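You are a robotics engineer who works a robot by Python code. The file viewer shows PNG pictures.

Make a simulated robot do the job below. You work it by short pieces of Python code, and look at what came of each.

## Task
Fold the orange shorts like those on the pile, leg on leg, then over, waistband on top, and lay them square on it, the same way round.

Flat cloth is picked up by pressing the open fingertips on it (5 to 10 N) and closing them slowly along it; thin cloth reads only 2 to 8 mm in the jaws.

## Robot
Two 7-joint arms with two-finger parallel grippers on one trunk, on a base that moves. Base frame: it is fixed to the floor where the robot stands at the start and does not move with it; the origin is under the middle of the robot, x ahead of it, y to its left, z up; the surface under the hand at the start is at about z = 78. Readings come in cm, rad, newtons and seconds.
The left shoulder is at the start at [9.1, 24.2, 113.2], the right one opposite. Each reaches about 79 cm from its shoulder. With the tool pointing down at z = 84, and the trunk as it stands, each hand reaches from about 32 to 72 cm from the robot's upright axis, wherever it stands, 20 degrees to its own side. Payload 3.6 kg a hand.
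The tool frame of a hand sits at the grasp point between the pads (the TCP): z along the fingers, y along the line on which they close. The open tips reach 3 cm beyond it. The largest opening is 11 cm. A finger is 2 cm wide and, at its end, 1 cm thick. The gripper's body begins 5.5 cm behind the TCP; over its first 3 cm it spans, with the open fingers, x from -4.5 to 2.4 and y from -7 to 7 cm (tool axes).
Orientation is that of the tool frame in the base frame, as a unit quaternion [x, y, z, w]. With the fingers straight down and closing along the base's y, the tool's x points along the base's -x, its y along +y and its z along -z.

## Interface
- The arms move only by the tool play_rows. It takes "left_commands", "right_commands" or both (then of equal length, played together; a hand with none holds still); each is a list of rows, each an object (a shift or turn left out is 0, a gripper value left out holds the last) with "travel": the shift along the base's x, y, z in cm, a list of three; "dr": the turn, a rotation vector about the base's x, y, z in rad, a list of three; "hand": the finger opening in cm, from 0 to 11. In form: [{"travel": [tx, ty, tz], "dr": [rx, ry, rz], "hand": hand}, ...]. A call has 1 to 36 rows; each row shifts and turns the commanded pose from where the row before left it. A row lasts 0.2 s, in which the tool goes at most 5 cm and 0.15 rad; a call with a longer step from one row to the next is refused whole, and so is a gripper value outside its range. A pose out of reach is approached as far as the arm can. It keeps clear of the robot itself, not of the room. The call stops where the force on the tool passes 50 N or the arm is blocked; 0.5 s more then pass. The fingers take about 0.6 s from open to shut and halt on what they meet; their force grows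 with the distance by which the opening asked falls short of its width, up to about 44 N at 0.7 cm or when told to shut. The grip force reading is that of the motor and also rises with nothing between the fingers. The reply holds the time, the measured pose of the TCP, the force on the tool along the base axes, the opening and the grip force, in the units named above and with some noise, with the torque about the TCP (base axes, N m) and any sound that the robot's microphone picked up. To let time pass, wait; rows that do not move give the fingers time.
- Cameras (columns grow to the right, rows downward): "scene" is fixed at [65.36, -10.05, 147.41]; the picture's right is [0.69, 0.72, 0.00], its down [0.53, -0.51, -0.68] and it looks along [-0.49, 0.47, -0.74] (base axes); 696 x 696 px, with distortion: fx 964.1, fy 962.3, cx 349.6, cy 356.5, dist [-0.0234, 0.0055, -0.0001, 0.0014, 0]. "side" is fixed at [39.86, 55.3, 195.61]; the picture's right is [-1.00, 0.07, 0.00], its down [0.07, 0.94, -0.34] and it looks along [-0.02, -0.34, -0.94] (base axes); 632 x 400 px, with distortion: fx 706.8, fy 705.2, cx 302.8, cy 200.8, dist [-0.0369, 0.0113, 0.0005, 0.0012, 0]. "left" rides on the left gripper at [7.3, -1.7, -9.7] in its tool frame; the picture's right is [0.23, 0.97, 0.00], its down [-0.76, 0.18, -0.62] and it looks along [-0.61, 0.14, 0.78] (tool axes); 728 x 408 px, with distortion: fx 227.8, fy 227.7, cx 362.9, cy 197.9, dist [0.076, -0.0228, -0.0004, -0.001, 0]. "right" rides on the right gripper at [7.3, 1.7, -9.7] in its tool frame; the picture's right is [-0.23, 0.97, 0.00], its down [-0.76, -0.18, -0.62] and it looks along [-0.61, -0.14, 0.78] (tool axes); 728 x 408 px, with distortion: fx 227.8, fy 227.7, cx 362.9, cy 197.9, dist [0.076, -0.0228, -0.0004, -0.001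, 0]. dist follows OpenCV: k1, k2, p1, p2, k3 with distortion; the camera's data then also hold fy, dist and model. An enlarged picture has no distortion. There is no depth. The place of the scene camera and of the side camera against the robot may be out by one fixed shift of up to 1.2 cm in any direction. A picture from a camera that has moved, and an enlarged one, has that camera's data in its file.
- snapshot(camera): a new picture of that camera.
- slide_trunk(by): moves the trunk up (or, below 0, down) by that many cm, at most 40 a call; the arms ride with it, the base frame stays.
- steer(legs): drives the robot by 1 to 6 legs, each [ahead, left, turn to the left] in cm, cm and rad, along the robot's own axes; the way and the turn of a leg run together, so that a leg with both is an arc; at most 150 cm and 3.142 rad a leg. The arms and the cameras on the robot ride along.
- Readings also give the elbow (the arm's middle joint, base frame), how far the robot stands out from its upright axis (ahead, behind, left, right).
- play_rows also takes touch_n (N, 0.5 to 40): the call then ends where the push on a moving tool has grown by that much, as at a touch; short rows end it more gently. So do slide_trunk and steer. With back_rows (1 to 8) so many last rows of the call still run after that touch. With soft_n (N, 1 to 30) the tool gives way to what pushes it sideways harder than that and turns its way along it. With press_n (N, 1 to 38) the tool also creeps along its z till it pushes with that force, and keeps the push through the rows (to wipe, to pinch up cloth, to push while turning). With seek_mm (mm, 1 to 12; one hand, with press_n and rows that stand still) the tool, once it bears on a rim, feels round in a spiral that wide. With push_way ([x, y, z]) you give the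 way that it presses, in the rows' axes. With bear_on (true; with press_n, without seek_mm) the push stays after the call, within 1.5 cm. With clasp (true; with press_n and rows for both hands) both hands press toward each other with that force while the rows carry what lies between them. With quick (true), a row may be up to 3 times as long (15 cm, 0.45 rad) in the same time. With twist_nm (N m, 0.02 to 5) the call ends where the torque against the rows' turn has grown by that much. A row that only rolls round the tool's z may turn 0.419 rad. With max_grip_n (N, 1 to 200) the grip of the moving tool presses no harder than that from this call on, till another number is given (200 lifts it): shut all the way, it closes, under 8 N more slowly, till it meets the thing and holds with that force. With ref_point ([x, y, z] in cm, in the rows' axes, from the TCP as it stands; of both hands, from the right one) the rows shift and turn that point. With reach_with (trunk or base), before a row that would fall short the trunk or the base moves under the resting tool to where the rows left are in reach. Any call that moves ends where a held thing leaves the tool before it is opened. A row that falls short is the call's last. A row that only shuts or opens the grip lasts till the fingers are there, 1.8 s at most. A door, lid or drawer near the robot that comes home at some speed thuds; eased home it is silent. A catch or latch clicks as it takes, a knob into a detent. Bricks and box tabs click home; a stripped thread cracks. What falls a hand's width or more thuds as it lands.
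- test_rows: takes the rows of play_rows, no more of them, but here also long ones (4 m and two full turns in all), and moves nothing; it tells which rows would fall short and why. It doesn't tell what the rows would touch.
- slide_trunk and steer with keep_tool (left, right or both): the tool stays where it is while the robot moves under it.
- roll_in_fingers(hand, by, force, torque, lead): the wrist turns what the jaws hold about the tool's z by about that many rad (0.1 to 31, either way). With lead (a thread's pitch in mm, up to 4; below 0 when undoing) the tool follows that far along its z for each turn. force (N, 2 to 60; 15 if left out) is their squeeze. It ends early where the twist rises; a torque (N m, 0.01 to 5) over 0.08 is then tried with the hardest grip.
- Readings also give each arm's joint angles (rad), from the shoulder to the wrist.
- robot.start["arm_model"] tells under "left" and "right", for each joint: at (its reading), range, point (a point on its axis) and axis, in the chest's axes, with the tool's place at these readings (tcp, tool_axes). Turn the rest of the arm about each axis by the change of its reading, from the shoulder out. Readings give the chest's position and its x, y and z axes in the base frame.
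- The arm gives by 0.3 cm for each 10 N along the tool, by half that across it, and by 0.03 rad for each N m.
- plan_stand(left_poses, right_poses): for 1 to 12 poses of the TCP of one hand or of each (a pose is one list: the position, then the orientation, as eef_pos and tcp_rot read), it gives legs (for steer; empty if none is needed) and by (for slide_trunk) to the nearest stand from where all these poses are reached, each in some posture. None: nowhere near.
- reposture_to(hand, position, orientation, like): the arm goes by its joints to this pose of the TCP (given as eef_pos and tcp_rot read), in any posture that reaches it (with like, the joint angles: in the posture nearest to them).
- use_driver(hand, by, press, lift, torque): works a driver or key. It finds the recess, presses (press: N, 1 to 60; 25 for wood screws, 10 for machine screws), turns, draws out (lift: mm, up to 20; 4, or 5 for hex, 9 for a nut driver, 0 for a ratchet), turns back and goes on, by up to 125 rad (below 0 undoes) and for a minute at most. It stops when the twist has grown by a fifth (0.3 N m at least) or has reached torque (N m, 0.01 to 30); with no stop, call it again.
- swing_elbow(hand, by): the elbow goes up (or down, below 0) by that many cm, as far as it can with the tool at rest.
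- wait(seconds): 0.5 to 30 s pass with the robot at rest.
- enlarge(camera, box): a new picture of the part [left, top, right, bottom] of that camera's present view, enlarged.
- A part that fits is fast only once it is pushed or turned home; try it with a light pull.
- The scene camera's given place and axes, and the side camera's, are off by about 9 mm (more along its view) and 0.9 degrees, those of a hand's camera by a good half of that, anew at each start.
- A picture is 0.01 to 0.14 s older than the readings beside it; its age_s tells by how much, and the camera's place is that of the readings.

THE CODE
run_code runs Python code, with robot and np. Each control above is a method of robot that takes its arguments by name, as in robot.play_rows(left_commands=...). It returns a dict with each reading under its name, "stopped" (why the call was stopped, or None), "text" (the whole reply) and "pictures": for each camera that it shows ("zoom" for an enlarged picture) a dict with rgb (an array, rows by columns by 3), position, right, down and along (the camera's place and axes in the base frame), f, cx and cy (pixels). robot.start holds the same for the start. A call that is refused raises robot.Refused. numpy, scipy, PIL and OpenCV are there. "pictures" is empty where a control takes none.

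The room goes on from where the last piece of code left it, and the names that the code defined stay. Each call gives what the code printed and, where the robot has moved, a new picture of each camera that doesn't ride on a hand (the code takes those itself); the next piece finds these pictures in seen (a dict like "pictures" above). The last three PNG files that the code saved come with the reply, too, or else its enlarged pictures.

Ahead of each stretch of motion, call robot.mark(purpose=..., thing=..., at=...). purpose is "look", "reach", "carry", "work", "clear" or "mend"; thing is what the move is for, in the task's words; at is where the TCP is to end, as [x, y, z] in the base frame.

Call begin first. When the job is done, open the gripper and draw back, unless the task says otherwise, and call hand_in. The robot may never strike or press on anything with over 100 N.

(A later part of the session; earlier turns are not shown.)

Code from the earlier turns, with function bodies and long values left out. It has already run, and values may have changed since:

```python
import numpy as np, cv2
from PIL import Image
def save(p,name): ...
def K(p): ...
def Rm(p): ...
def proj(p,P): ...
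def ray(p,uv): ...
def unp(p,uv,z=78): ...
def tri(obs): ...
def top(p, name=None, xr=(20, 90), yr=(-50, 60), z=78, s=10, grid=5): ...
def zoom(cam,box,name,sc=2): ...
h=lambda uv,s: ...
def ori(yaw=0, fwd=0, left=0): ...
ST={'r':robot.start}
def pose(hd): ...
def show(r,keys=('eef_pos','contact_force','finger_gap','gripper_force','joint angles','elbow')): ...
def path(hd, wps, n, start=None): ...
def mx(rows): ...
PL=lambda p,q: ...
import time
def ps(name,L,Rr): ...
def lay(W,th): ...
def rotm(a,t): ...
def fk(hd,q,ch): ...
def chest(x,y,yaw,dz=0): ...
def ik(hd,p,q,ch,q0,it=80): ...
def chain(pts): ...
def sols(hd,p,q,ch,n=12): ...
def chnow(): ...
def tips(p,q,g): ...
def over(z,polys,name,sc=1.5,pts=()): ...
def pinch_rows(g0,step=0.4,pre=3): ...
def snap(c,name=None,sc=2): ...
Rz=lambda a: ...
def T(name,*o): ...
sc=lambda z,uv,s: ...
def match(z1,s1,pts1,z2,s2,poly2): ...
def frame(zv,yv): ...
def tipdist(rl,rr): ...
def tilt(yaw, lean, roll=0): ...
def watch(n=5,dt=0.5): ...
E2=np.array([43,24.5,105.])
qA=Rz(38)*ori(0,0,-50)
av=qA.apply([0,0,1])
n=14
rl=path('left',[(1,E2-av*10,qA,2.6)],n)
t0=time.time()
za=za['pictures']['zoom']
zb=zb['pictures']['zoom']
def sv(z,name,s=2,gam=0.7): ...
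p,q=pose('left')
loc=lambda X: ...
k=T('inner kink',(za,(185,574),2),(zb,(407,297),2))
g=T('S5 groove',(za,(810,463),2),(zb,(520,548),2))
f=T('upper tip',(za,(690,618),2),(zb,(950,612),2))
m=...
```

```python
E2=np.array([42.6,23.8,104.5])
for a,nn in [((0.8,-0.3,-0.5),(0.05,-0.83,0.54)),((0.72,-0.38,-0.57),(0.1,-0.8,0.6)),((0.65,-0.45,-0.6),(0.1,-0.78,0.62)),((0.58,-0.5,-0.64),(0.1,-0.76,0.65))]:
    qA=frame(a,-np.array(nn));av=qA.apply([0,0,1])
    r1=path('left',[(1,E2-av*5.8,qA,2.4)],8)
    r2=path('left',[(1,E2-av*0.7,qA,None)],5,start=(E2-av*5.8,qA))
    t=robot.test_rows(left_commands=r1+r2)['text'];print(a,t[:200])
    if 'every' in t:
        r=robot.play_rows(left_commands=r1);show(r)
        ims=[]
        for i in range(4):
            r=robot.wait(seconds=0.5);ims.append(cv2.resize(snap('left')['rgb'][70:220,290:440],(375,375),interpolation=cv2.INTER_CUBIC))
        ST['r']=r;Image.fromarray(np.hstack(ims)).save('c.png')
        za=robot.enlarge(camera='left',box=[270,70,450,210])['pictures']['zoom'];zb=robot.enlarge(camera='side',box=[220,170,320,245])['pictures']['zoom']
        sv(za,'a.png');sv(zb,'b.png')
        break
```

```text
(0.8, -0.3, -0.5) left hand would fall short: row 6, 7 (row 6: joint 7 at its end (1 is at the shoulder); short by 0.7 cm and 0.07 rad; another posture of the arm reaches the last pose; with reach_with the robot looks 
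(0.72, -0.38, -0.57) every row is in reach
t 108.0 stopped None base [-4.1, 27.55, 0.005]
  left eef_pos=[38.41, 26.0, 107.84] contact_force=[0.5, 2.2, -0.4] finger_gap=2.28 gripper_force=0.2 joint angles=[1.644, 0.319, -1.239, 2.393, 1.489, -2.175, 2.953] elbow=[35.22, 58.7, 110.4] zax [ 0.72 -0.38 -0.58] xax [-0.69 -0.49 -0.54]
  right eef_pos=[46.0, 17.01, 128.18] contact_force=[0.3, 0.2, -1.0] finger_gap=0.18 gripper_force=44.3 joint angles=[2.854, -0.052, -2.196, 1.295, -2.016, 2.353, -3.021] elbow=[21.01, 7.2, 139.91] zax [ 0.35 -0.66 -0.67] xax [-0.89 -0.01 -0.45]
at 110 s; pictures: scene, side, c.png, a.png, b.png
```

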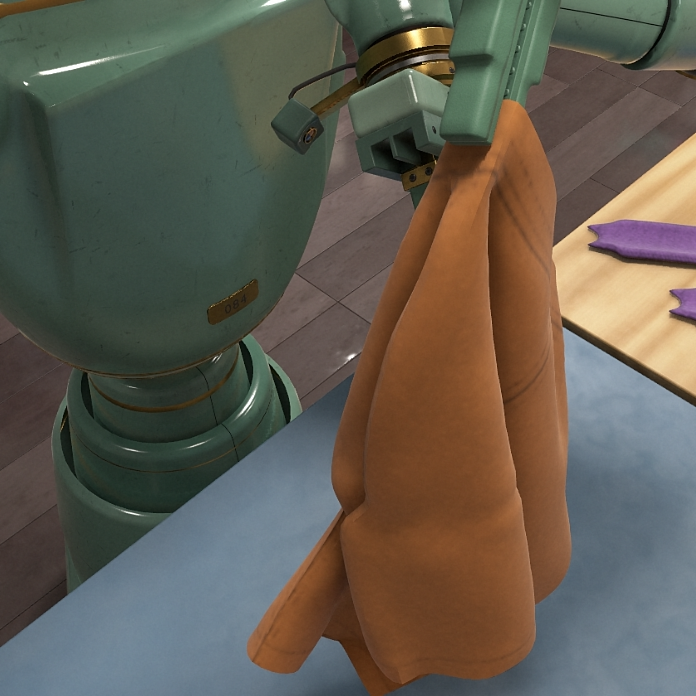

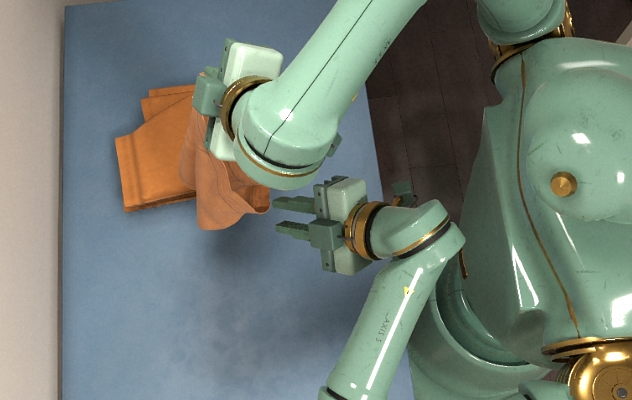

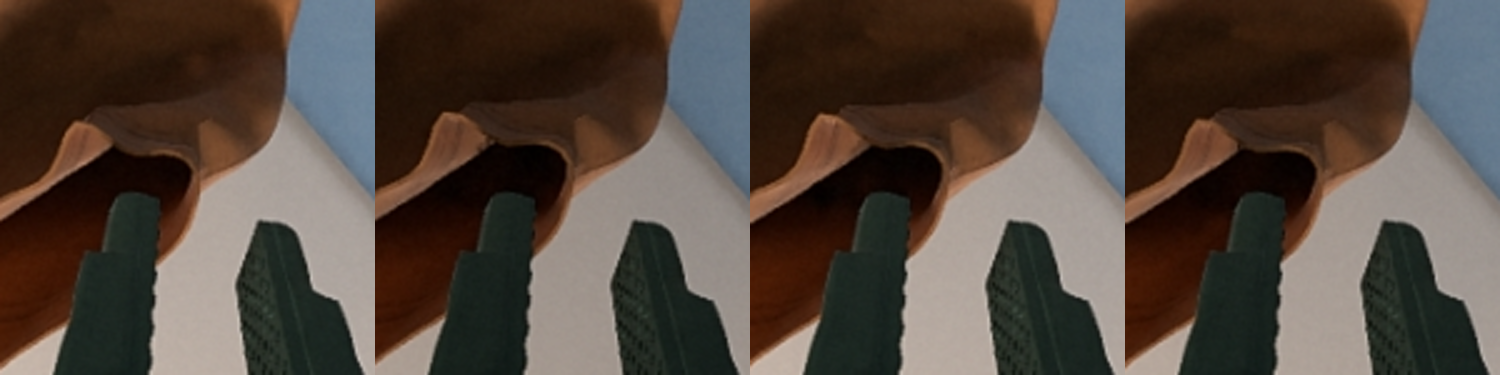

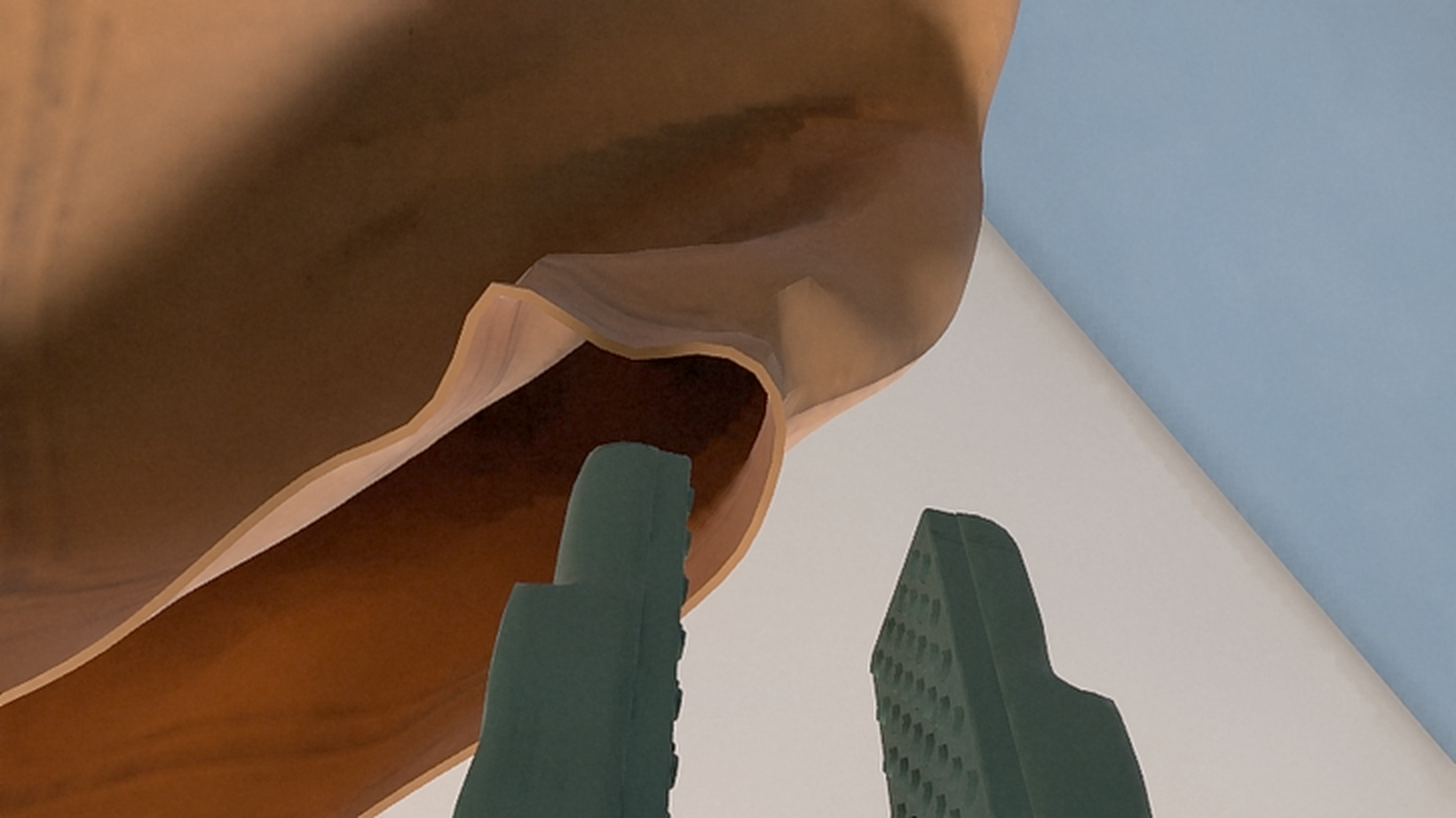

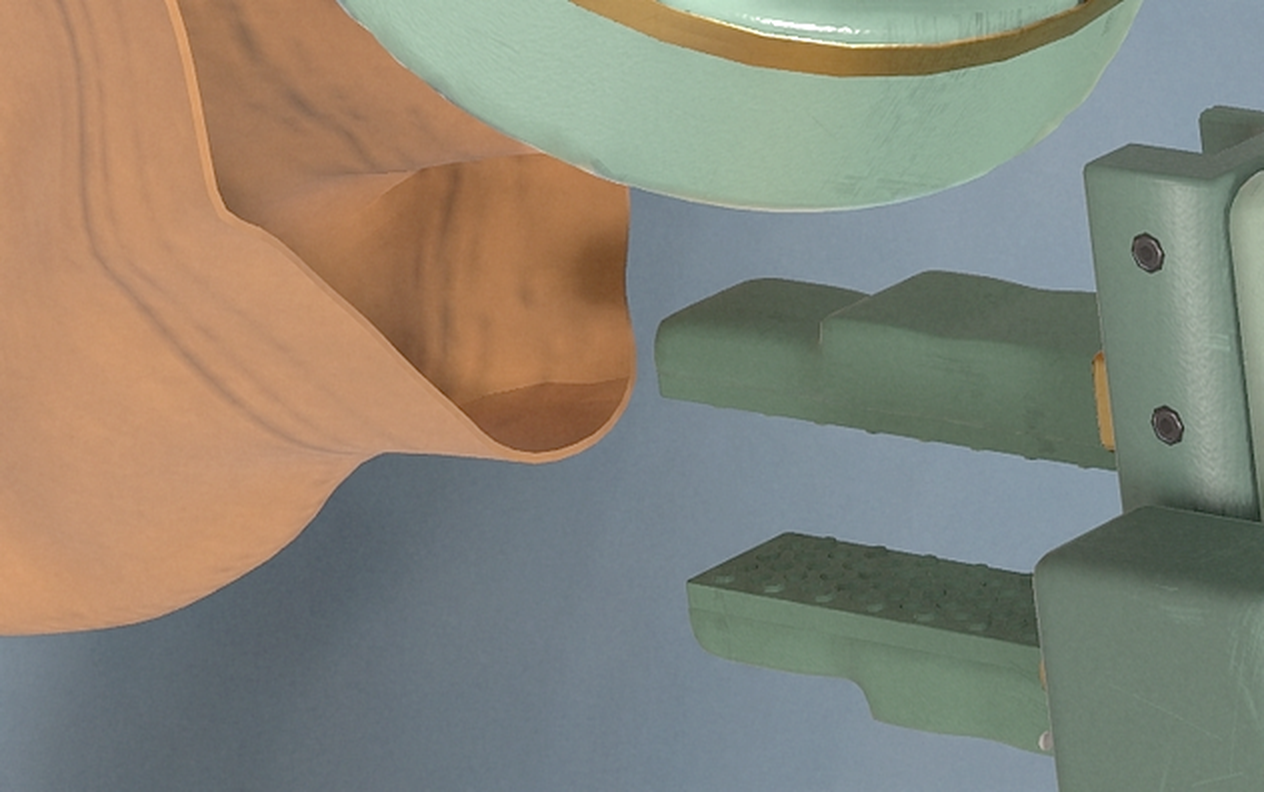

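```python
p,q=pose('left');loc=lambda X:q.inv().apply(X-p)
f1=T('lower tip cam side',(za,(925,509),2),(zb,(790,533),2));f2=T('lower tip far',(za,(872,660),2),(zb,(688,582),2))
print(loc(f1),loc(f2))
off=np.array([0,1.26,3])-(loc(f1)+loc(f2))/2;print('off',off)
g=T('groove',(za,(787,405),2),(zb,(355,460),2));print(loc(g)+off)
m=match(za,2,[(690,612),(740,555),(770,490),(780,430),(770,385),(735,352),(640,352)],zb,2,[(222,212),(265,235),(360,320),(470,425),(510,455),(550,460),(600,435),(630,390),(632,340),(625,290),(628,190)])
for mm in m: print([loc(x)+off for x in mm])
```

```text
lower tip cam side [ 40.06  25.62 104.47] [0.13 0.13] dA 20.6
lower tip far [ 41.39  26.58 105.6 ] [0.16 0.16] dA 20.0
[0.86 1.64 3.28] [-1.12  1.6   3.22]
off [ 0.13 -0.36 -0.25]
groove [ 45.75  23.52 102.51] [0.1 0.1] dA 24.6
[-0.83  0.39  9.08]
(690, 612) []
(740, 555) []
(770, 490) []
(780, 430) [([43.5, 23.9, 103.7], [521.0, 456.0]), ([42.8, 24.0, 104.0], [572.0, 449.0])]
(770, 385) [([44.1, 23.3, 103.2], [477.0, 430.0]), ([42.3, 23.5, 103.9], [614.0, 413.0])]
(735, 352) [([44.7, 22.6, 103.0], [428.0, 385.0]), ([42.0, 23.0, 104.1], [631.0, 368.0])]
(640, 352) [([45.8, 21.6, 103.7], [340.0, 302.0]), ([42.0, 22.3, 105.0], [625.0, 293.0])]
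[]
[]
[]
[array([-0.15,  0.15,  6.61]), array([0.15, 0.06, 5.95])]
[array([ 0.02, -0.02,  7.57]), array([ 0.8 , -0.23,  5.74])]
[array([ 0.05, -0.53,  8.38]), array([ 1.14, -0.75,  5.66])]
[array([-0.57, -1.82,  9.13]), array([ 0.99, -1.86,  5.39])]
at 110 s; pictures: none, as the robot has not moved
```

```python
p,q=pose('left')
rl=path('left',[(0.3,p+q.apply([-0.5,0,1.0]),None,None),(1,p+q.apply([-0.6,0.05,4.9]),q,None)],6)
rl+=[{'hand':1.2},{'hand':0.0},{'hand':0.0}]
print(robot.test_rows(left_commands=rl)['text'][:200])
r=robot.play_rows(left_commands=rl);show(r)
za=robot.enlarge(camera='left',box=[270,70,450,210])['pictures']['zoom'];zb=robot.enlarge(camera='side',box=[220,170,320,245])['pictures']['zoom']
sv(za,'a.png',1.3);sv(zb,'b.png',1.3)
```

```text
every row is in reach
t 113.3 stopped None base [-4.1, 27.55, 0.005]
  left eef_pos=[42.33, 24.43, 105.31] contact_force=[0.3, 2.1, 0.1] finger_gap=0.2 gripper_force=44.3 joint angles=[1.527, 0.304, -1.244, 2.258, 1.281, -2.028, 2.737] elbow=[34.81, 58.29, 106.81] zax [ 0.72 -0.38 -0.58] xax [-0.69 -0.49 -0.54]
  right eef_pos=[46.0, 17.02, 128.18] contact_force=[0.5, 0.3, -1.3] finger_gap=0.18 gripper_force=44.0 joint angles=[2.854, -0.052, -2.196, 1.295, -2.016, 2.353, -3.021] elbow=[21.01, 7.2, 139.91] zax [ 0.35 -0.66 -0.67] xax [-0.89 -0.01 -0.45]
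at 113 s; pictures: scene, side, a.png, b.png
```

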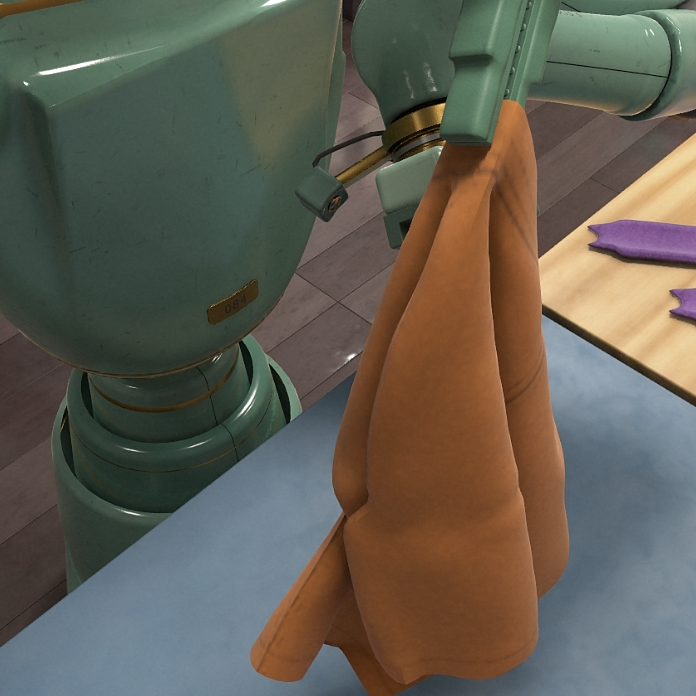

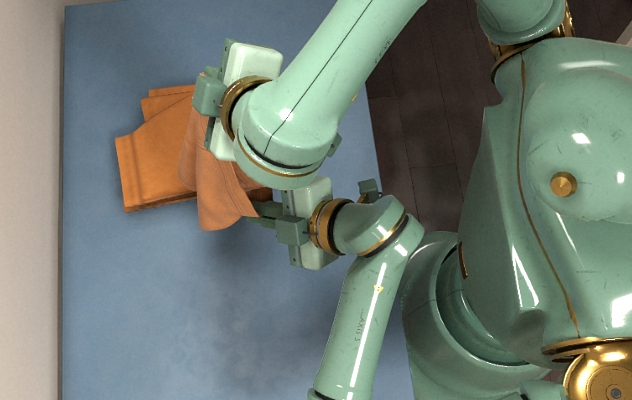

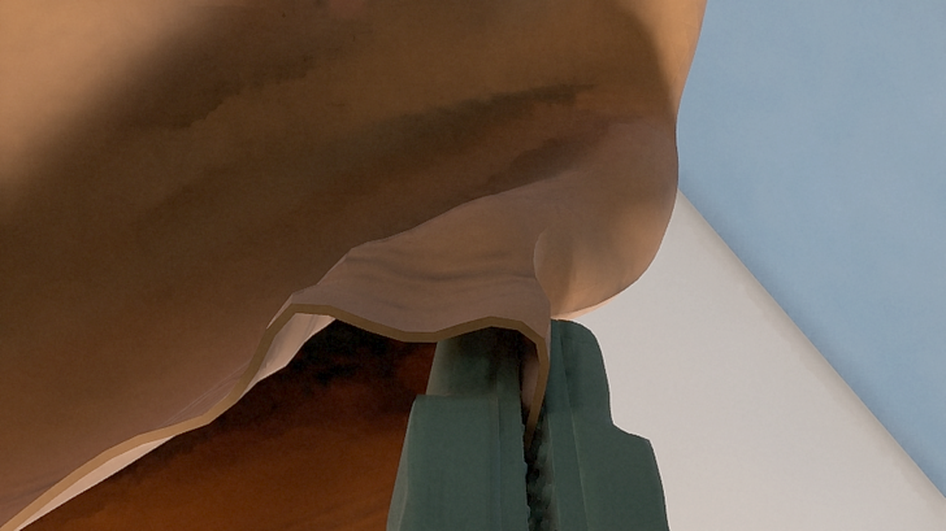

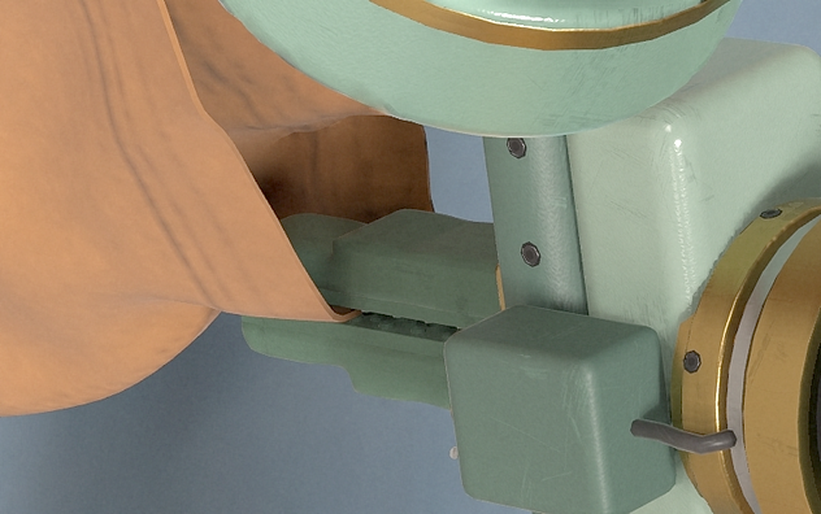

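```python
n=18
rl=path('left',[(0.5,(47,36,112),None,None),(1,(52,44.5,121),ori(0,20),None)],n)
rr=path('right',[(0.5,(49,17.5,125),None,None),(1,(52,20.7,121),ori(0,20),None)],n)
t=robot.test_rows(left_commands=rl,right_commands=rr)['text'];print(t[:300],mx(rl),mx(rr));print(tipdist(rl,rr))
if 'every' in t:
    robot.mark(purpose='work',thing='orange shorts (spread by the waistband)',at=[52,44.5,121])
    r=robot.play_rows(left_commands=rl,right_commands=rr);show(r)
    pl=snap('left','a.png',1.5);pr=snap('right','b.png',1.5)
```

```text
every row is in reach (np.float64(1.87), np.float64(0.055)) (np.float64(0.76), np.float64(0.051))
[24.35 24.09 23.82 23.57 23.34 23.17 23.06 23.03 23.07 23.14 23.2  23.25 23.31 23.39 23.48 23.59 23.71 23.82]
t 117.5 stopped None base [-4.1, 27.55, 0.005]
  left eef_pos=[52.03, 44.6, 121.02] contact_force=[0.6, -0.1, -0.4] finger_gap=0.2 gripper_force=44.1 joint angles=[2.105, 0.52, -1.216, 1.464, 2.487, -2.468, 1.892] elbow=[31.27, 64.71, 123.59] zax [ 0.34 -0.   -0.94] xax [-0.94 -0.   -0.34]
  right eef_pos=[52.01, 20.76, 121.06] contact_force=[0.3, 0.9, -0.2] finger_gap=0.18 gripper_force=44.0 joint angles=[2.45, 0.272, -1.756, 1.319, -1.847, 1.897, -2.724] elbow=[29.29, -2.39, 132.3] zax [ 0.34  0.   -0.94] xax [-0.94  0.01 -0.34]
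at 118 s; pictures: scene, side, a.png, b.png
```

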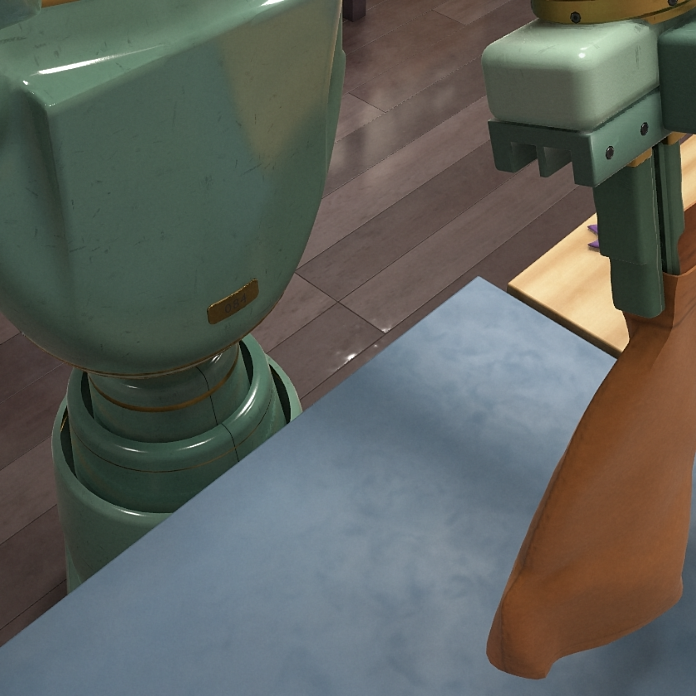

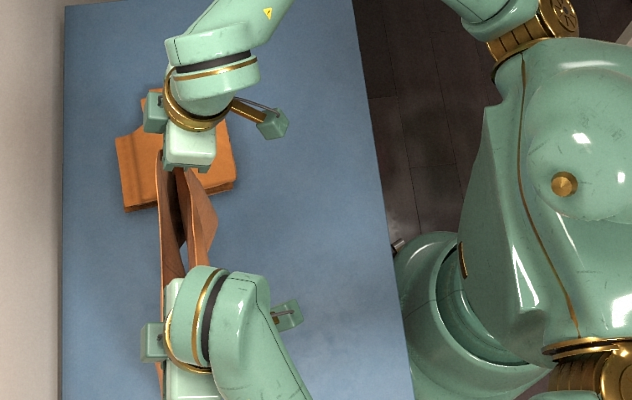

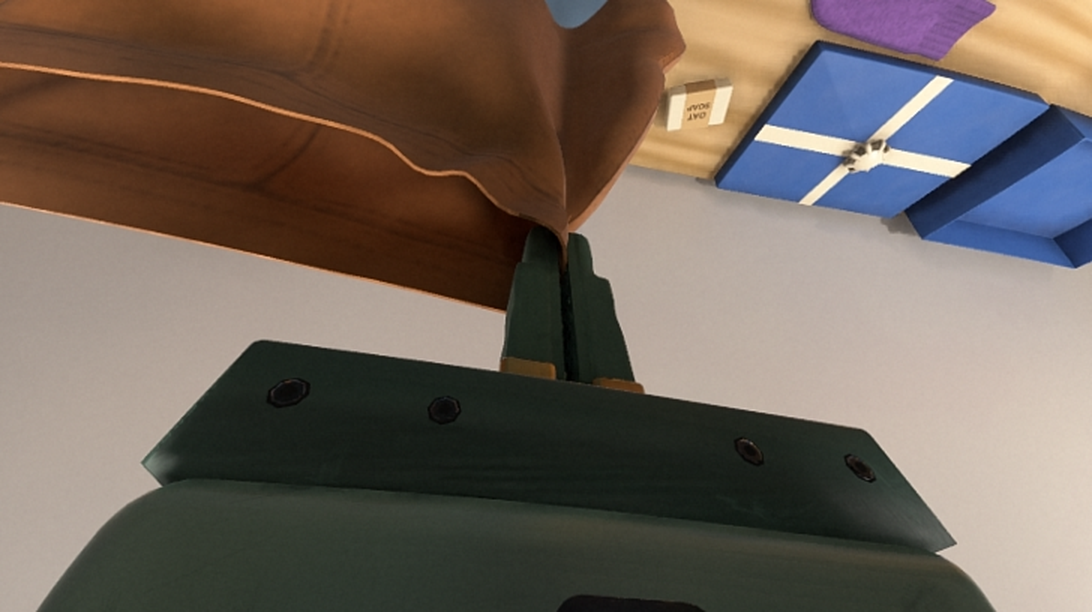

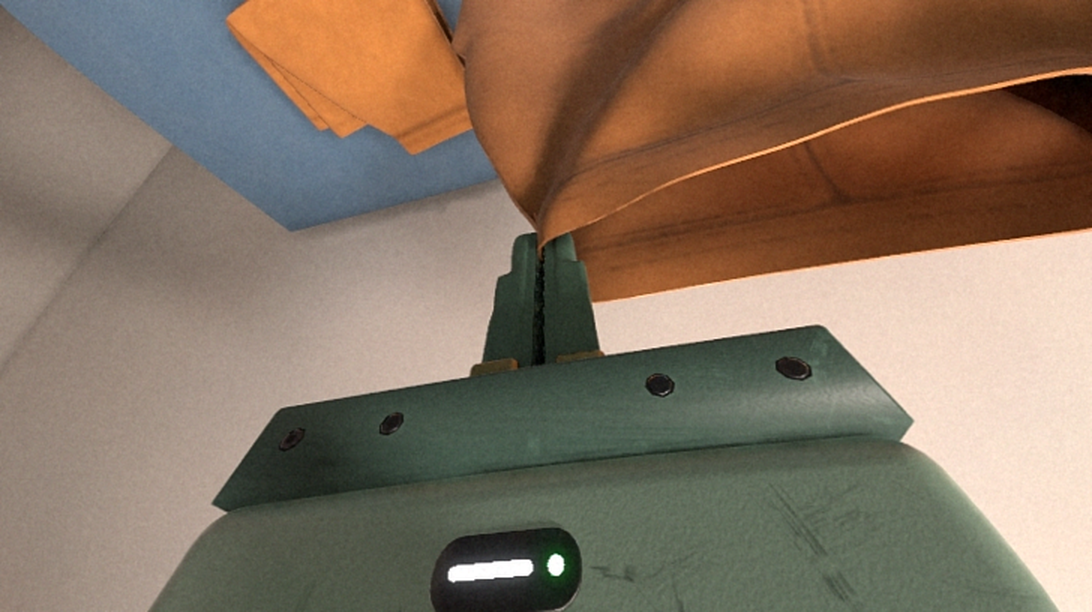

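```python
za=zoom('scene',[470,270,696,696],'a.png',1.5)
zb=zoom('side',[120,130,260,400],'b.png',2.4)
for z in (92,88,85,82): print(z,unp(seen['scene'],(492,660),z),unp(seen['scene'],(545,677),z),unp(seen['scene'],(680,600),z))
print(tri([(seen['scene'],(490,655)),(pr,h((453,42),1.5))]))
for z in (92,88,85,82): print(z,unp(pl,h((685,48),1.5),z),unp(pr,h((453,42),1.5),z))
```

```text
92 [52.77 13.99 92.  ] [55.67 15.45 92.  ] [58.43 25.65 92.  ]
88 [51.86 15.73 88.  ] [54.97 17.3  88.  ] [57.93 28.22 88.  ]
85 [51.18 17.03 85.  ] [54.45 18.68 85.  ] [57.55 30.16 85.  ]
82 [50.5  18.33 82.  ] [53.93 20.06 82.  ] [57.18 32.09 82.  ]
(array([53.52, 14.03, 93.74]), [0.899859571771638, 0.8998595717716265])
92 [54.14 55.22 92.  ] [54.86 14.21 92.  ]
88 [55.52 56.59 88.  ] [56.31 13.3  88.  ]
85 [56.55 57.62 85.  ] [57.41 12.62 85.  ]
82 [57.59 58.66 82.  ] [58.5  11.94 82.  ]
at 122 s; pictures: a.png, b.png
```

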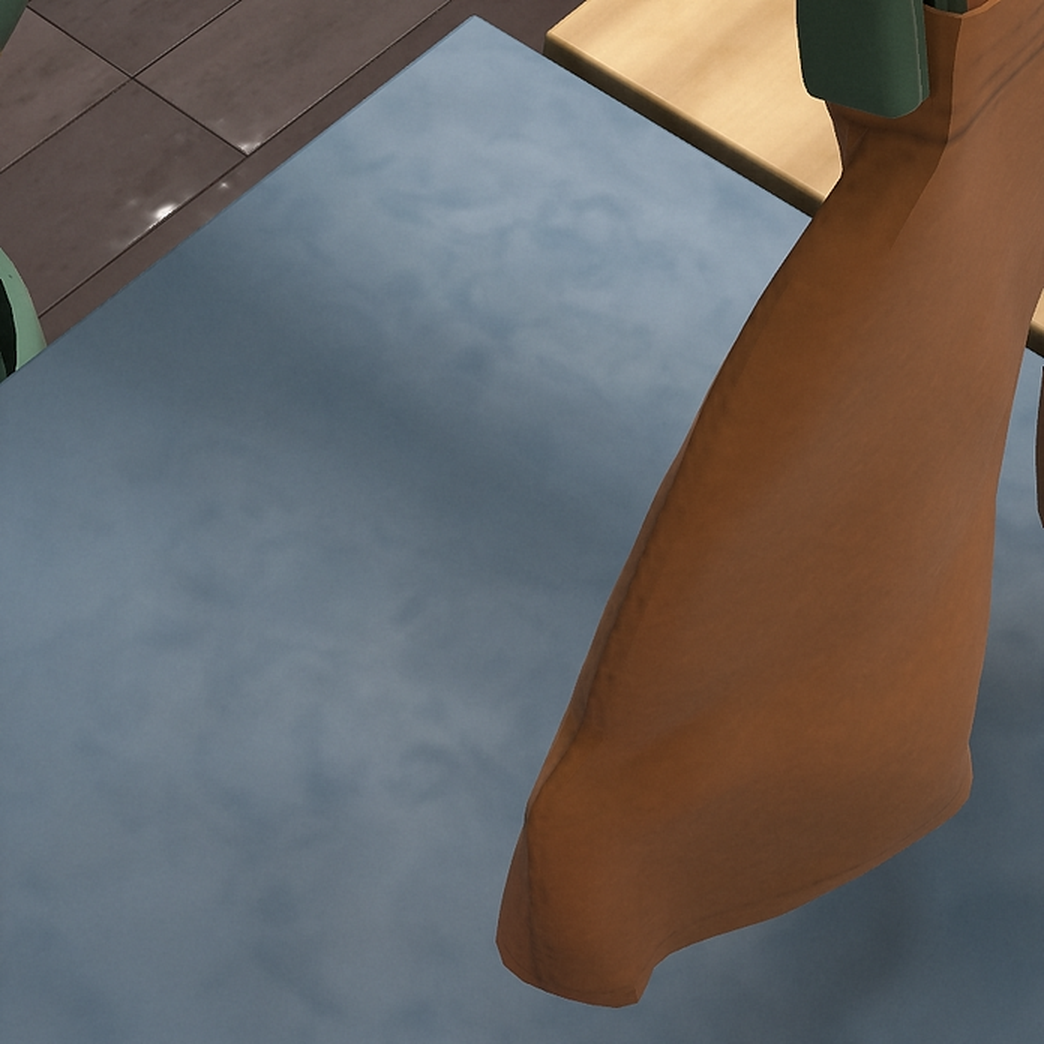

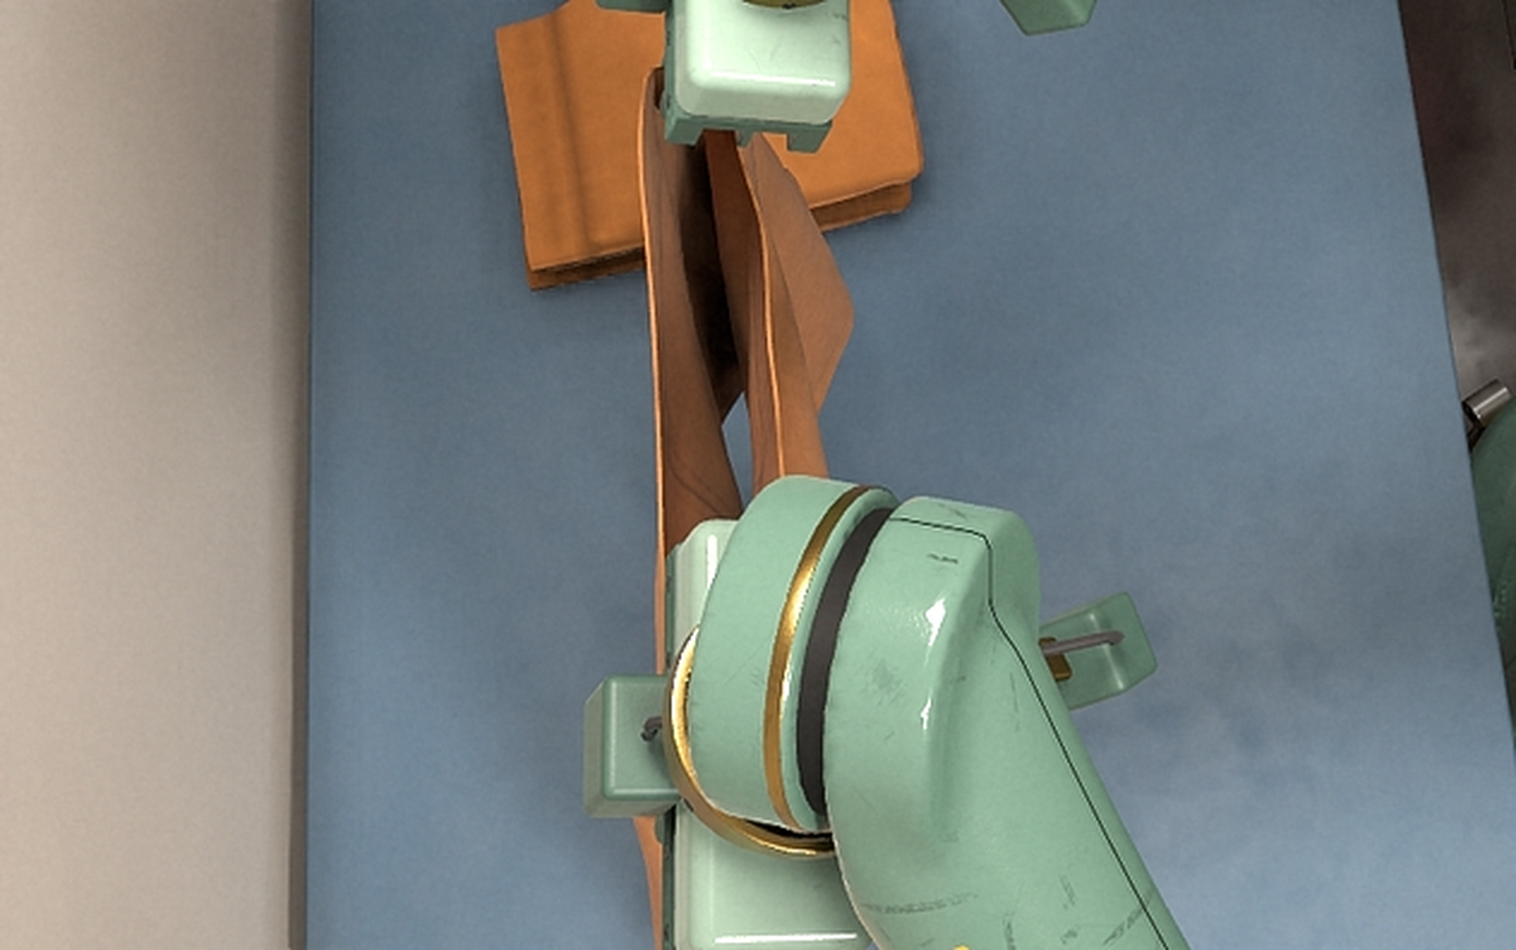

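```python
qLn=np.array(ST['r']['left_joint angles']);qRn=np.array(ST['r']['right_joint angles'])
def solb(hd,p,q,ch,n=8):
    rs=np.random.RandomState(1);base=np.array([1.6,0.4,-1.3,1.6,2.0,-1.8,1.2]) if hd=='left' else np.array([1.6,0.5,-1.2,1.6,-1.5,1.8,-1.6]);out=[]
    for k in range(n):
        s=ik(hd,p,q,ch,base+rs.randn(7)*[.4,.3,.5,.3,.4,.2,.8])
        if s[1]<5e-3 and np.sign(s[0][5])==np.sign(base[5]): out.append(s)
    return out
sets={'lay0':(((57,45,116),ori(0,35)),((57,21,116),ori(0,35))),
'lay1':(((22,44.5,81),ori(0,40)),((22,20.5,81),ori(0,40))),
'flip0':(((53,50,81),ori(0,0)),((25,44.5,81),ori(-180,0))),
'flip1':(((53,14.5,82),ori(0,20,-20)),((25,20,82),ori(-180,0,-15))),
'over0':(((25,31,81),ori(0,0)),((25,19,81),ori(-180,0))),}
for st in [(-15,32.5,0),(-12,33,-12),(-10,30,-12),(-8,28,-10),(-10,33,-20),(-8,27,0)]:
    ch=chest(*st);txt=''
    for nm,(pl_,pr_) in sets.items():
        a=solb('left',*pl_,ch);b=solb('right',*pr_,ch)
        ds=[np.linalg.norm(chain(x[2])[:,None]-chain(y[2])[None],axis=-1).min() for x in a for y in b]
        txt+=f' | {nm} {len(a)} {len(b)} '+(f'{min(ds):.0f}..{max(ds):.0f}' if ds else '-')
    print(st,txt)
for nm in (['lay0','lay1'],['flip0','flip1']):
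    ps(str(nm),[sets[k][0] for k in nm],[sets[k][1] for k in nm])
```

```text
(-15, 32.5, 0)  | lay0 8 8 24..24 | lay1 8 0 - | flip0 0 6 - | flip1 0 6 - | over0 8 6 12..12
(-12, 33, -12)  | lay0 8 1 24..24 | lay1 0 0 - | flip0 8 0 - | flip1 8 7 14..15 | over0 8 7 12..12
(-10, 30, -12)  | lay0 8 8 24..24 | lay1 0 0 - | flip0 8 0 - | flip1 8 7 16..17 | over0 8 7 12..12
(-8, 28, -10)  | lay0 8 8 24..24 | lay1 0 0 - | flip0 8 0 - | flip1 8 7 17..18 | over0 8 7 12..12
(-10, 33, -20)  | lay0 8 0 - | lay1 0 0 - | flip0 8 0 - | flip1 8 7 17..19 | over0 8 7 12..12
(-8, 27, 0)  | lay0 8 8 24..24 | lay1 0 0 - | flip0 8 5 17..19 | flip1 8 6 14..16 | over0 8 6 12..12
['lay0', 'lay1'] legs: [[0.0, 7.5, 0.0]] by: 20.0 0.4
['flip0', 'flip1'] legs: [] by: -10.0 0.4
at 122 s; pictures: scene, side
```

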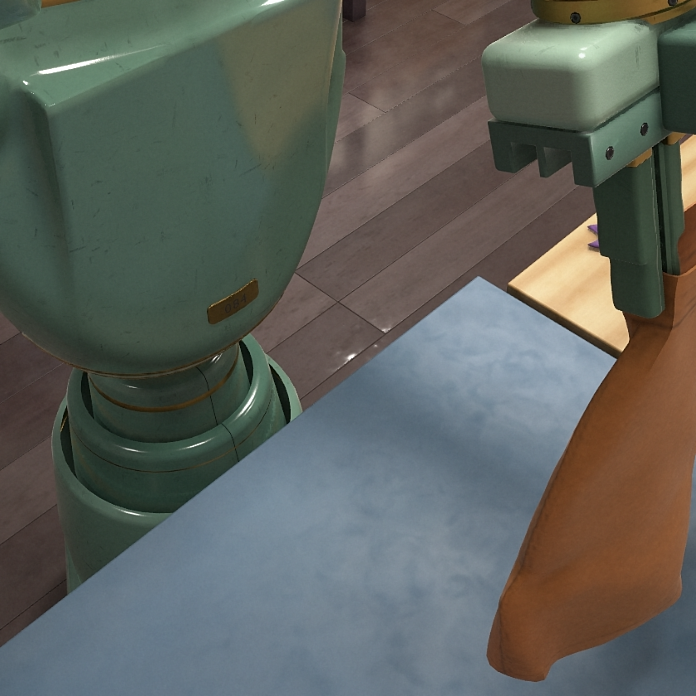

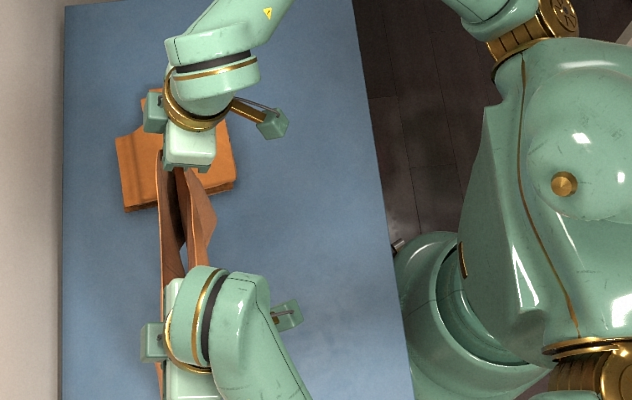

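```python
def layrows(dx=0,le=30,n=30,x0=58.5,xe=24.0,yc0=33.2,yc1=32.2,hw=12.0):
    out={}
    for hd,s in(('left',1),('right',-1)):
        W=[]
        for u,xt,zt,ln,yc in [(0.15,x0+0.5,115,25,yc0),(0.28,x0-2.5,109.5,25,yc0),(0.42,x0-11,104,27,yc0),(0.56,x0-18,97.5,le,yc0-0.2),(0.69,x0-24,90.5,le,yc0-0.5),(0.82,x0-29,83.5,le,yc1+0.2),(0.93,xe+1.8,79.3,le,yc1),(1,xe,78.7,le,yc1)]:
            q=ori(0,ln);W.append((u,np.array([xt+dx,yc+s*hw,zt])-q.apply([0,0,3]),q,None))
        out[hd+'_commands']=path(hd,W,n)
    return out
for dx in (0,4,8,12):
    for le in (15,30,40):
        print(dx,le,robot.test_rows(**layrows(dx,le))['text'][:330].replace('\n',' '))
```

```text
0 15 left hand would fall short: row 21, 22, 23, 24, 25, 26, 27, 28, 29, 30 (row 21: joint 4 at its end (1 is at the shoulder); short by 2.2 cm and 0.0 rad; the last pose is in reach with the trunk moved by 5.0 cm; with reach_with the robot looks for a place from which the rows are in reach) right hand would fall short: row 24, 25, 2
0 30 left hand would fall short: row 18, 19, 20, 21, 22, 23, 24, 25, 26, 27, 28, 29, 30 (row 18: joint 4 at its end (1 is at the shoulder); short by 2.7 cm and 0.0 rad; the last pose is in reach with the trunk moved by 10.0 cm; with reach_with the robot looks for a place from which the rows are in reach) right hand would fall short: 
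0 40 left hand would fall short: row 16, 17, 18, 19, 20, 21, 22, 23, 24, 25, 26, 27, 28, 29, 30 (row 16: joint 4 at its end (1 is at the shoulder); short by 0.4 cm and 0.017 rad; the last pose is in reach with the trunk moved by 5.0 cm; with reach_with the robot looks for a place from which the rows are in reach) right hand would fal
4 15 left hand would fall short: row 27, 28, 29, 30 (row 27: joint 4 at its end (1 is at the shoulder); short by 0.4 cm and 0.0 rad; the last pose is in reach with the trunk moved by 5.0 cm; with reach_with the robot looks for a place from which the rows are in reach)
4 30 left hand would fall short: row 20, 21, 22, 23, 24, 25, 26, 27, 28, 29, 30 (row 20: joint 4 at its end (1 is at the shoulder); short by 1.8 cm and 0.0 rad; the last pose is in reach with the trunk moved by 5.0 cm; with reach_with the robot looks for a place from which the rows are in reach) right hand would fall short: row 25, 2
4 40 left hand would fall short: row 18, 19, 20, 21, 22, 23, 24, 25, 26, 27, 28, 29, 30 (row 18: joint 4 at its end (1 is at the shoulder); short by 1.4 cm and 0.0 rad; the last pose is in reach with the trunk moved by 5.0 cm; with reach_with the robot looks for a place from which the rows are in reach) right hand would fall short: r
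8 15 right hand would fall short: row 4, 5 (row 4: joint 7 at its end (1 is at the shoulder); short by 0.8 cm and 0.0 rad; another posture of the arm reaches the last pose; with reach_with the robot looks for a place from which the rows are in reach)
8 30 left hand would fall short: row 28, 29, 30 (row 28: joint 4 at its end (1 is at the shoulder); short by 0.5 cm and 0.0 rad; the last pose is in reach with the trunk moved by 5.0 cm; with reach_with the robot looks for a place from which the rows are in reach) right hand would fall short: row 4, 5, 28, 29, 30 (row 4: joint 7 at i
8 40 left hand would fall short: row 22, 23, 24, 26, 27, 28, 29, 30 (row 22: joint 4 at its end (1 is at the shoulder); short by 2.5 cm and 0.0 rad; the last pose is in reach with the trunk moved by 5.0 cm; with reach_with the robot looks for a place from which the rows are in reach) right hand would fall short: row 4, 5, 24, 25, 26,
12 15 left hand would fall short: row 5 (row 5: the arm is stretched; short by 0.8 cm and 0.0 rad; another posture of the arm reaches the last pose; with reach_with the robot looks for a place from which the rows are in reach) right hand would fall short: row 3, 4, 5 (row 3: joint 7 at its end (1 is at the shoulder); short by 1.6 cm a
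12 30 left hand would fall short: row 5 (row 5: the arm is stretched; short by 0.8 cm and 0.0 rad; another posture of the arm reaches the last pose; with reach_with the robot looks for a place from which the rows are in reach) right hand would fall short: row 3, 4, 5, 27, 28, 29, 30 (row 3: joint 7 at its end (1 is at the shoulder); s
12 40 left hand would fall short: row 5 (row 5: the arm is stretched; short by 0.8 cm and 0.0 rad; another posture of the arm reaches the last pose; with reach_with the robot looks for a place from which the rows are in reach) right hand would fall short: row 3, 4, 5, 24, 25, 26, 27, 28, 29, 30 (row 3: joint 7 at its end (1 is at the
at 122 s; pictures: scene, side
```

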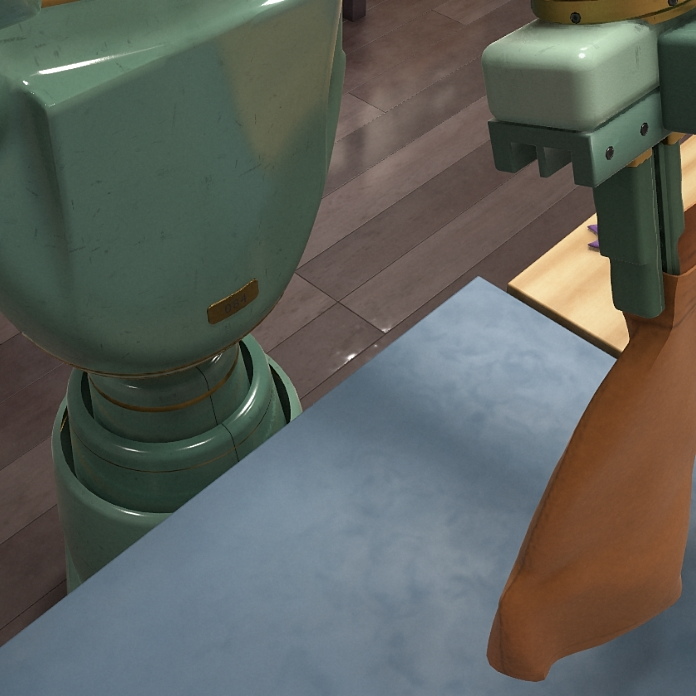

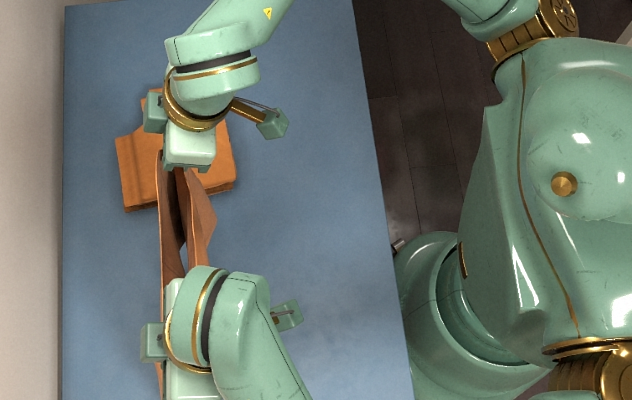

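```python
robot.mark(purpose='work',thing='orange shorts (lay them flat)',at=[22.5,44.2,81.3])
r=robot.slide_trunk(by=13,keep_tool='both');show(r);print(r['chest position'],r['chest axes'])
for dx in (0,3):
    for le in (20,30,40):
        print(dx,le,robot.test_rows(**layrows(dx,le))['text'][:420].replace('\n',' '))
```

```text
t 124.3 stopped None base [-4.1, 27.55, 0.005]
  left eef_pos=[52.07, 44.54, 120.9] contact_force=[0.5, 0.2, -0.4] finger_gap=0.2 gripper_force=44.2 joint angles=[1.649, 0.543, -1.147, 1.559, 2.063, -2.241, 1.717] elbow=[29.08, 65.41, 127.2] zax [ 0.34 -0.   -0.94] xax [-0.94 -0.   -0.34]
  right eef_pos=[51.97, 20.74, 120.97] contact_force=[0.2, 1.1, -0.4] finger_gap=0.18 gripper_force=44.3 joint angles=[2.107, 0.297, -1.826, 1.424, -1.929, 1.628, -2.519] elbow=[29.1, -3.31, 138.91] zax [ 0.34  0.   -0.94] xax [-0.94  0.   -0.34]
[-0.83, 27.29, 126.38] [[0.9961, 0.0031, -0.088], [-0.0031, 1.0, -0.0001], [0.088, 0.0004, 0.9961]]
0 20 right hand would fall short: row 28 (row 28: joint 3, 5 at its end (1 is at the shoulder); short by 0.9 cm and 0.017 rad; another posture of the arm reaches the last pose; with reach_with the robot looks for a place from which the rows are in reach)
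0 30 right hand would fall short: row 23, 24, 25, 26, 28 (row 23: joint 3, 5 at its end (1 is at the shoulder); short by 2.4 cm and 0.017 rad; another posture of the arm reaches the last pose; with reach_with the robot looks for a place from which the rows are in reach)
0 40 right hand would fall short: row 20, 21, 22, 23, 24, 25, 26, 28 (row 20: joint 3, 5 at its end (1 is at the shoulder); short by 2.8 cm and 0.0 rad; the last pose is in reach with the trunk moved by 5.0 cm; with reach_with the robot looks for a place from which the rows are in reach)
3 20 every row is in reach
3 30 right hand would fall short: row 23, 24, 25, 26, 28 (row 23: joint 3, 5 at its end (1 is at the shoulder); short by 1.1 cm and 0.0 rad; another posture of the arm reaches the last pose; with reach_with the robot looks for a place from which the rows are in reach)
3 40 right hand would fall short: row 20, 21, 22, 23, 24, 25, 26, 28 (row 20: joint 3, 5 at its end (1 is at the shoulder); short by 1.9 cm and 0.0 rad; another posture of the arm reaches the last pose; with reach_with the robot looks for a place from which the rows are in reach)
at 124 s; pictures: scene, side
```

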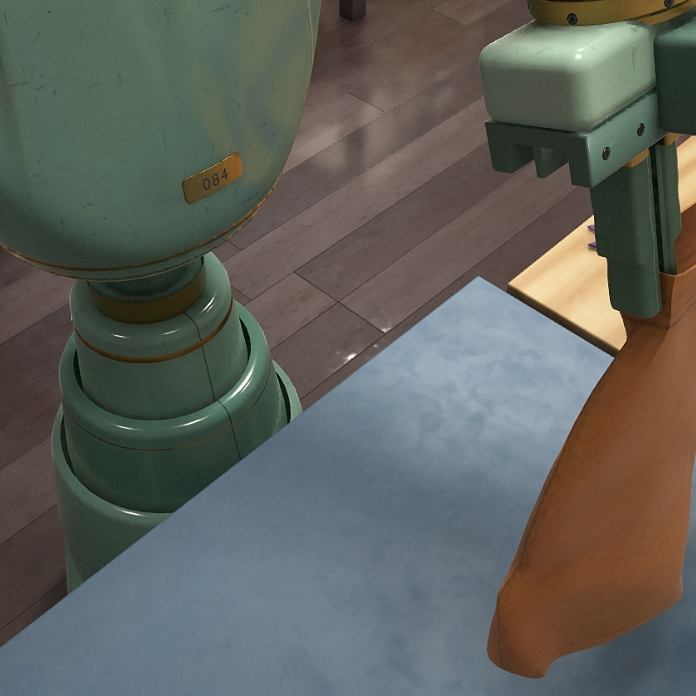

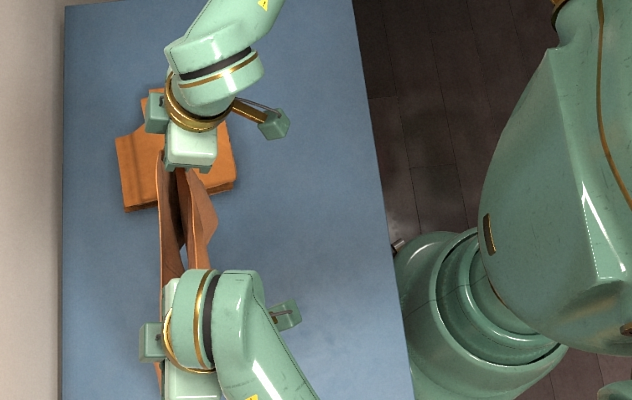

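```python
for n,le in [(36,15),(36,20),(36,25),(36,30),(32,15)]:
    print(n,le,robot.test_rows(**layrows(0,le,n))['text'][:220].replace('\n',' '))
```

```text
36 15 every row is in reach
36 20 right hand would fall short: row 33, 36 (row 33: joint 3, 5 at its end (1 is at the shoulder); short by 0.8 cm and 0.0 rad; another posture of the arm reaches the last pose; with reach_with the robot looks for a place fr
36 25 right hand would fall short: row 29, 30, 31, 33 (row 29: joint 3, 5 at its end (1 is at the shoulder); short by 0.9 cm and 0.0 rad; another posture of the arm reaches the last pose; with reach_with the robot looks for a 
36 30 right hand would fall short: row 27, 28, 29, 30, 31, 33 (row 27: joint 3, 5 at its end (1 is at the shoulder); short by 1.7 cm and 0.0 rad; another posture of the arm reaches the last pose; with reach_with the robot look
32 15 every row is in reach
at 125 s; pictures: scene, side
```

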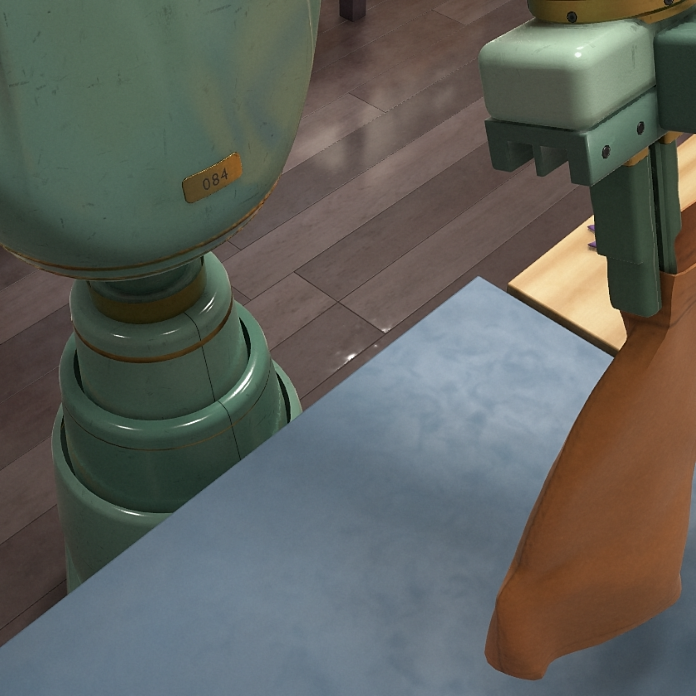

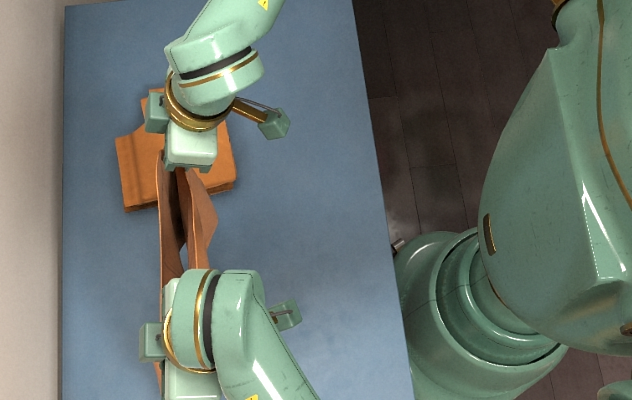

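```python
def both(wp,n,hw=12.0):
    out={}
    for hd,s in(('left',1),('right',-1)):
        W=[(u,np.array([xt,yc+s*hw,zt])-ori(0,ln).apply([0,0,3]),ori(0,ln),None) for u,xt,zt,ln,yc in wp]
        out[hd+'_commands']=path(hd,W,n)
    return out
x0=58.5
kw=both([(0.26,x0+0.5,115,25,33.2),(0.5,x0-2.5,109.5,25,33.2),(0.75,x0-11,104,26,33.2),(1,x0-18,97.5,27,33.0)],19)
t=robot.test_rows(**kw)['text'];print(t[:200],mx(kw['left_commands']))
if 'every' in t:
    r=robot.play_rows(**kw);show(r)
    pl=snap('left','a.png',1.3);pr=snap('right','b.png',1.3)
```

```text
every row is in reach (np.float64(2.85), np.float64(0.019))
t 129.3 stopped None base [-4.1, 27.55, 0.005]
  left eef_pos=[39.09, 45.04, 100.34] contact_force=[0.9, -0.7, -0.4] finger_gap=0.2 gripper_force=44.0 joint angles=[1.052, 0.81, -1.227, 2.239, 1.358, -1.946, 1.915] elbow=[20.8, 72.22, 113.91] zax [ 0.46 -0.   -0.89] xax [-0.89 -0.   -0.46]
  right eef_pos=[39.08, 20.98, 100.32] contact_force=[0.0, 2.1, -0.1] finger_gap=0.18 gripper_force=43.9 joint angles=[1.806, 0.356, -2.042, 2.079, -2.576, 1.478, -1.677] elbow=[31.11, -5.2, 129.61] zax [ 0.46  0.   -0.89] xax [-0.89 -0.01 -0.46]
at 130 s; pictures: scene, side, a.png, b.png
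```

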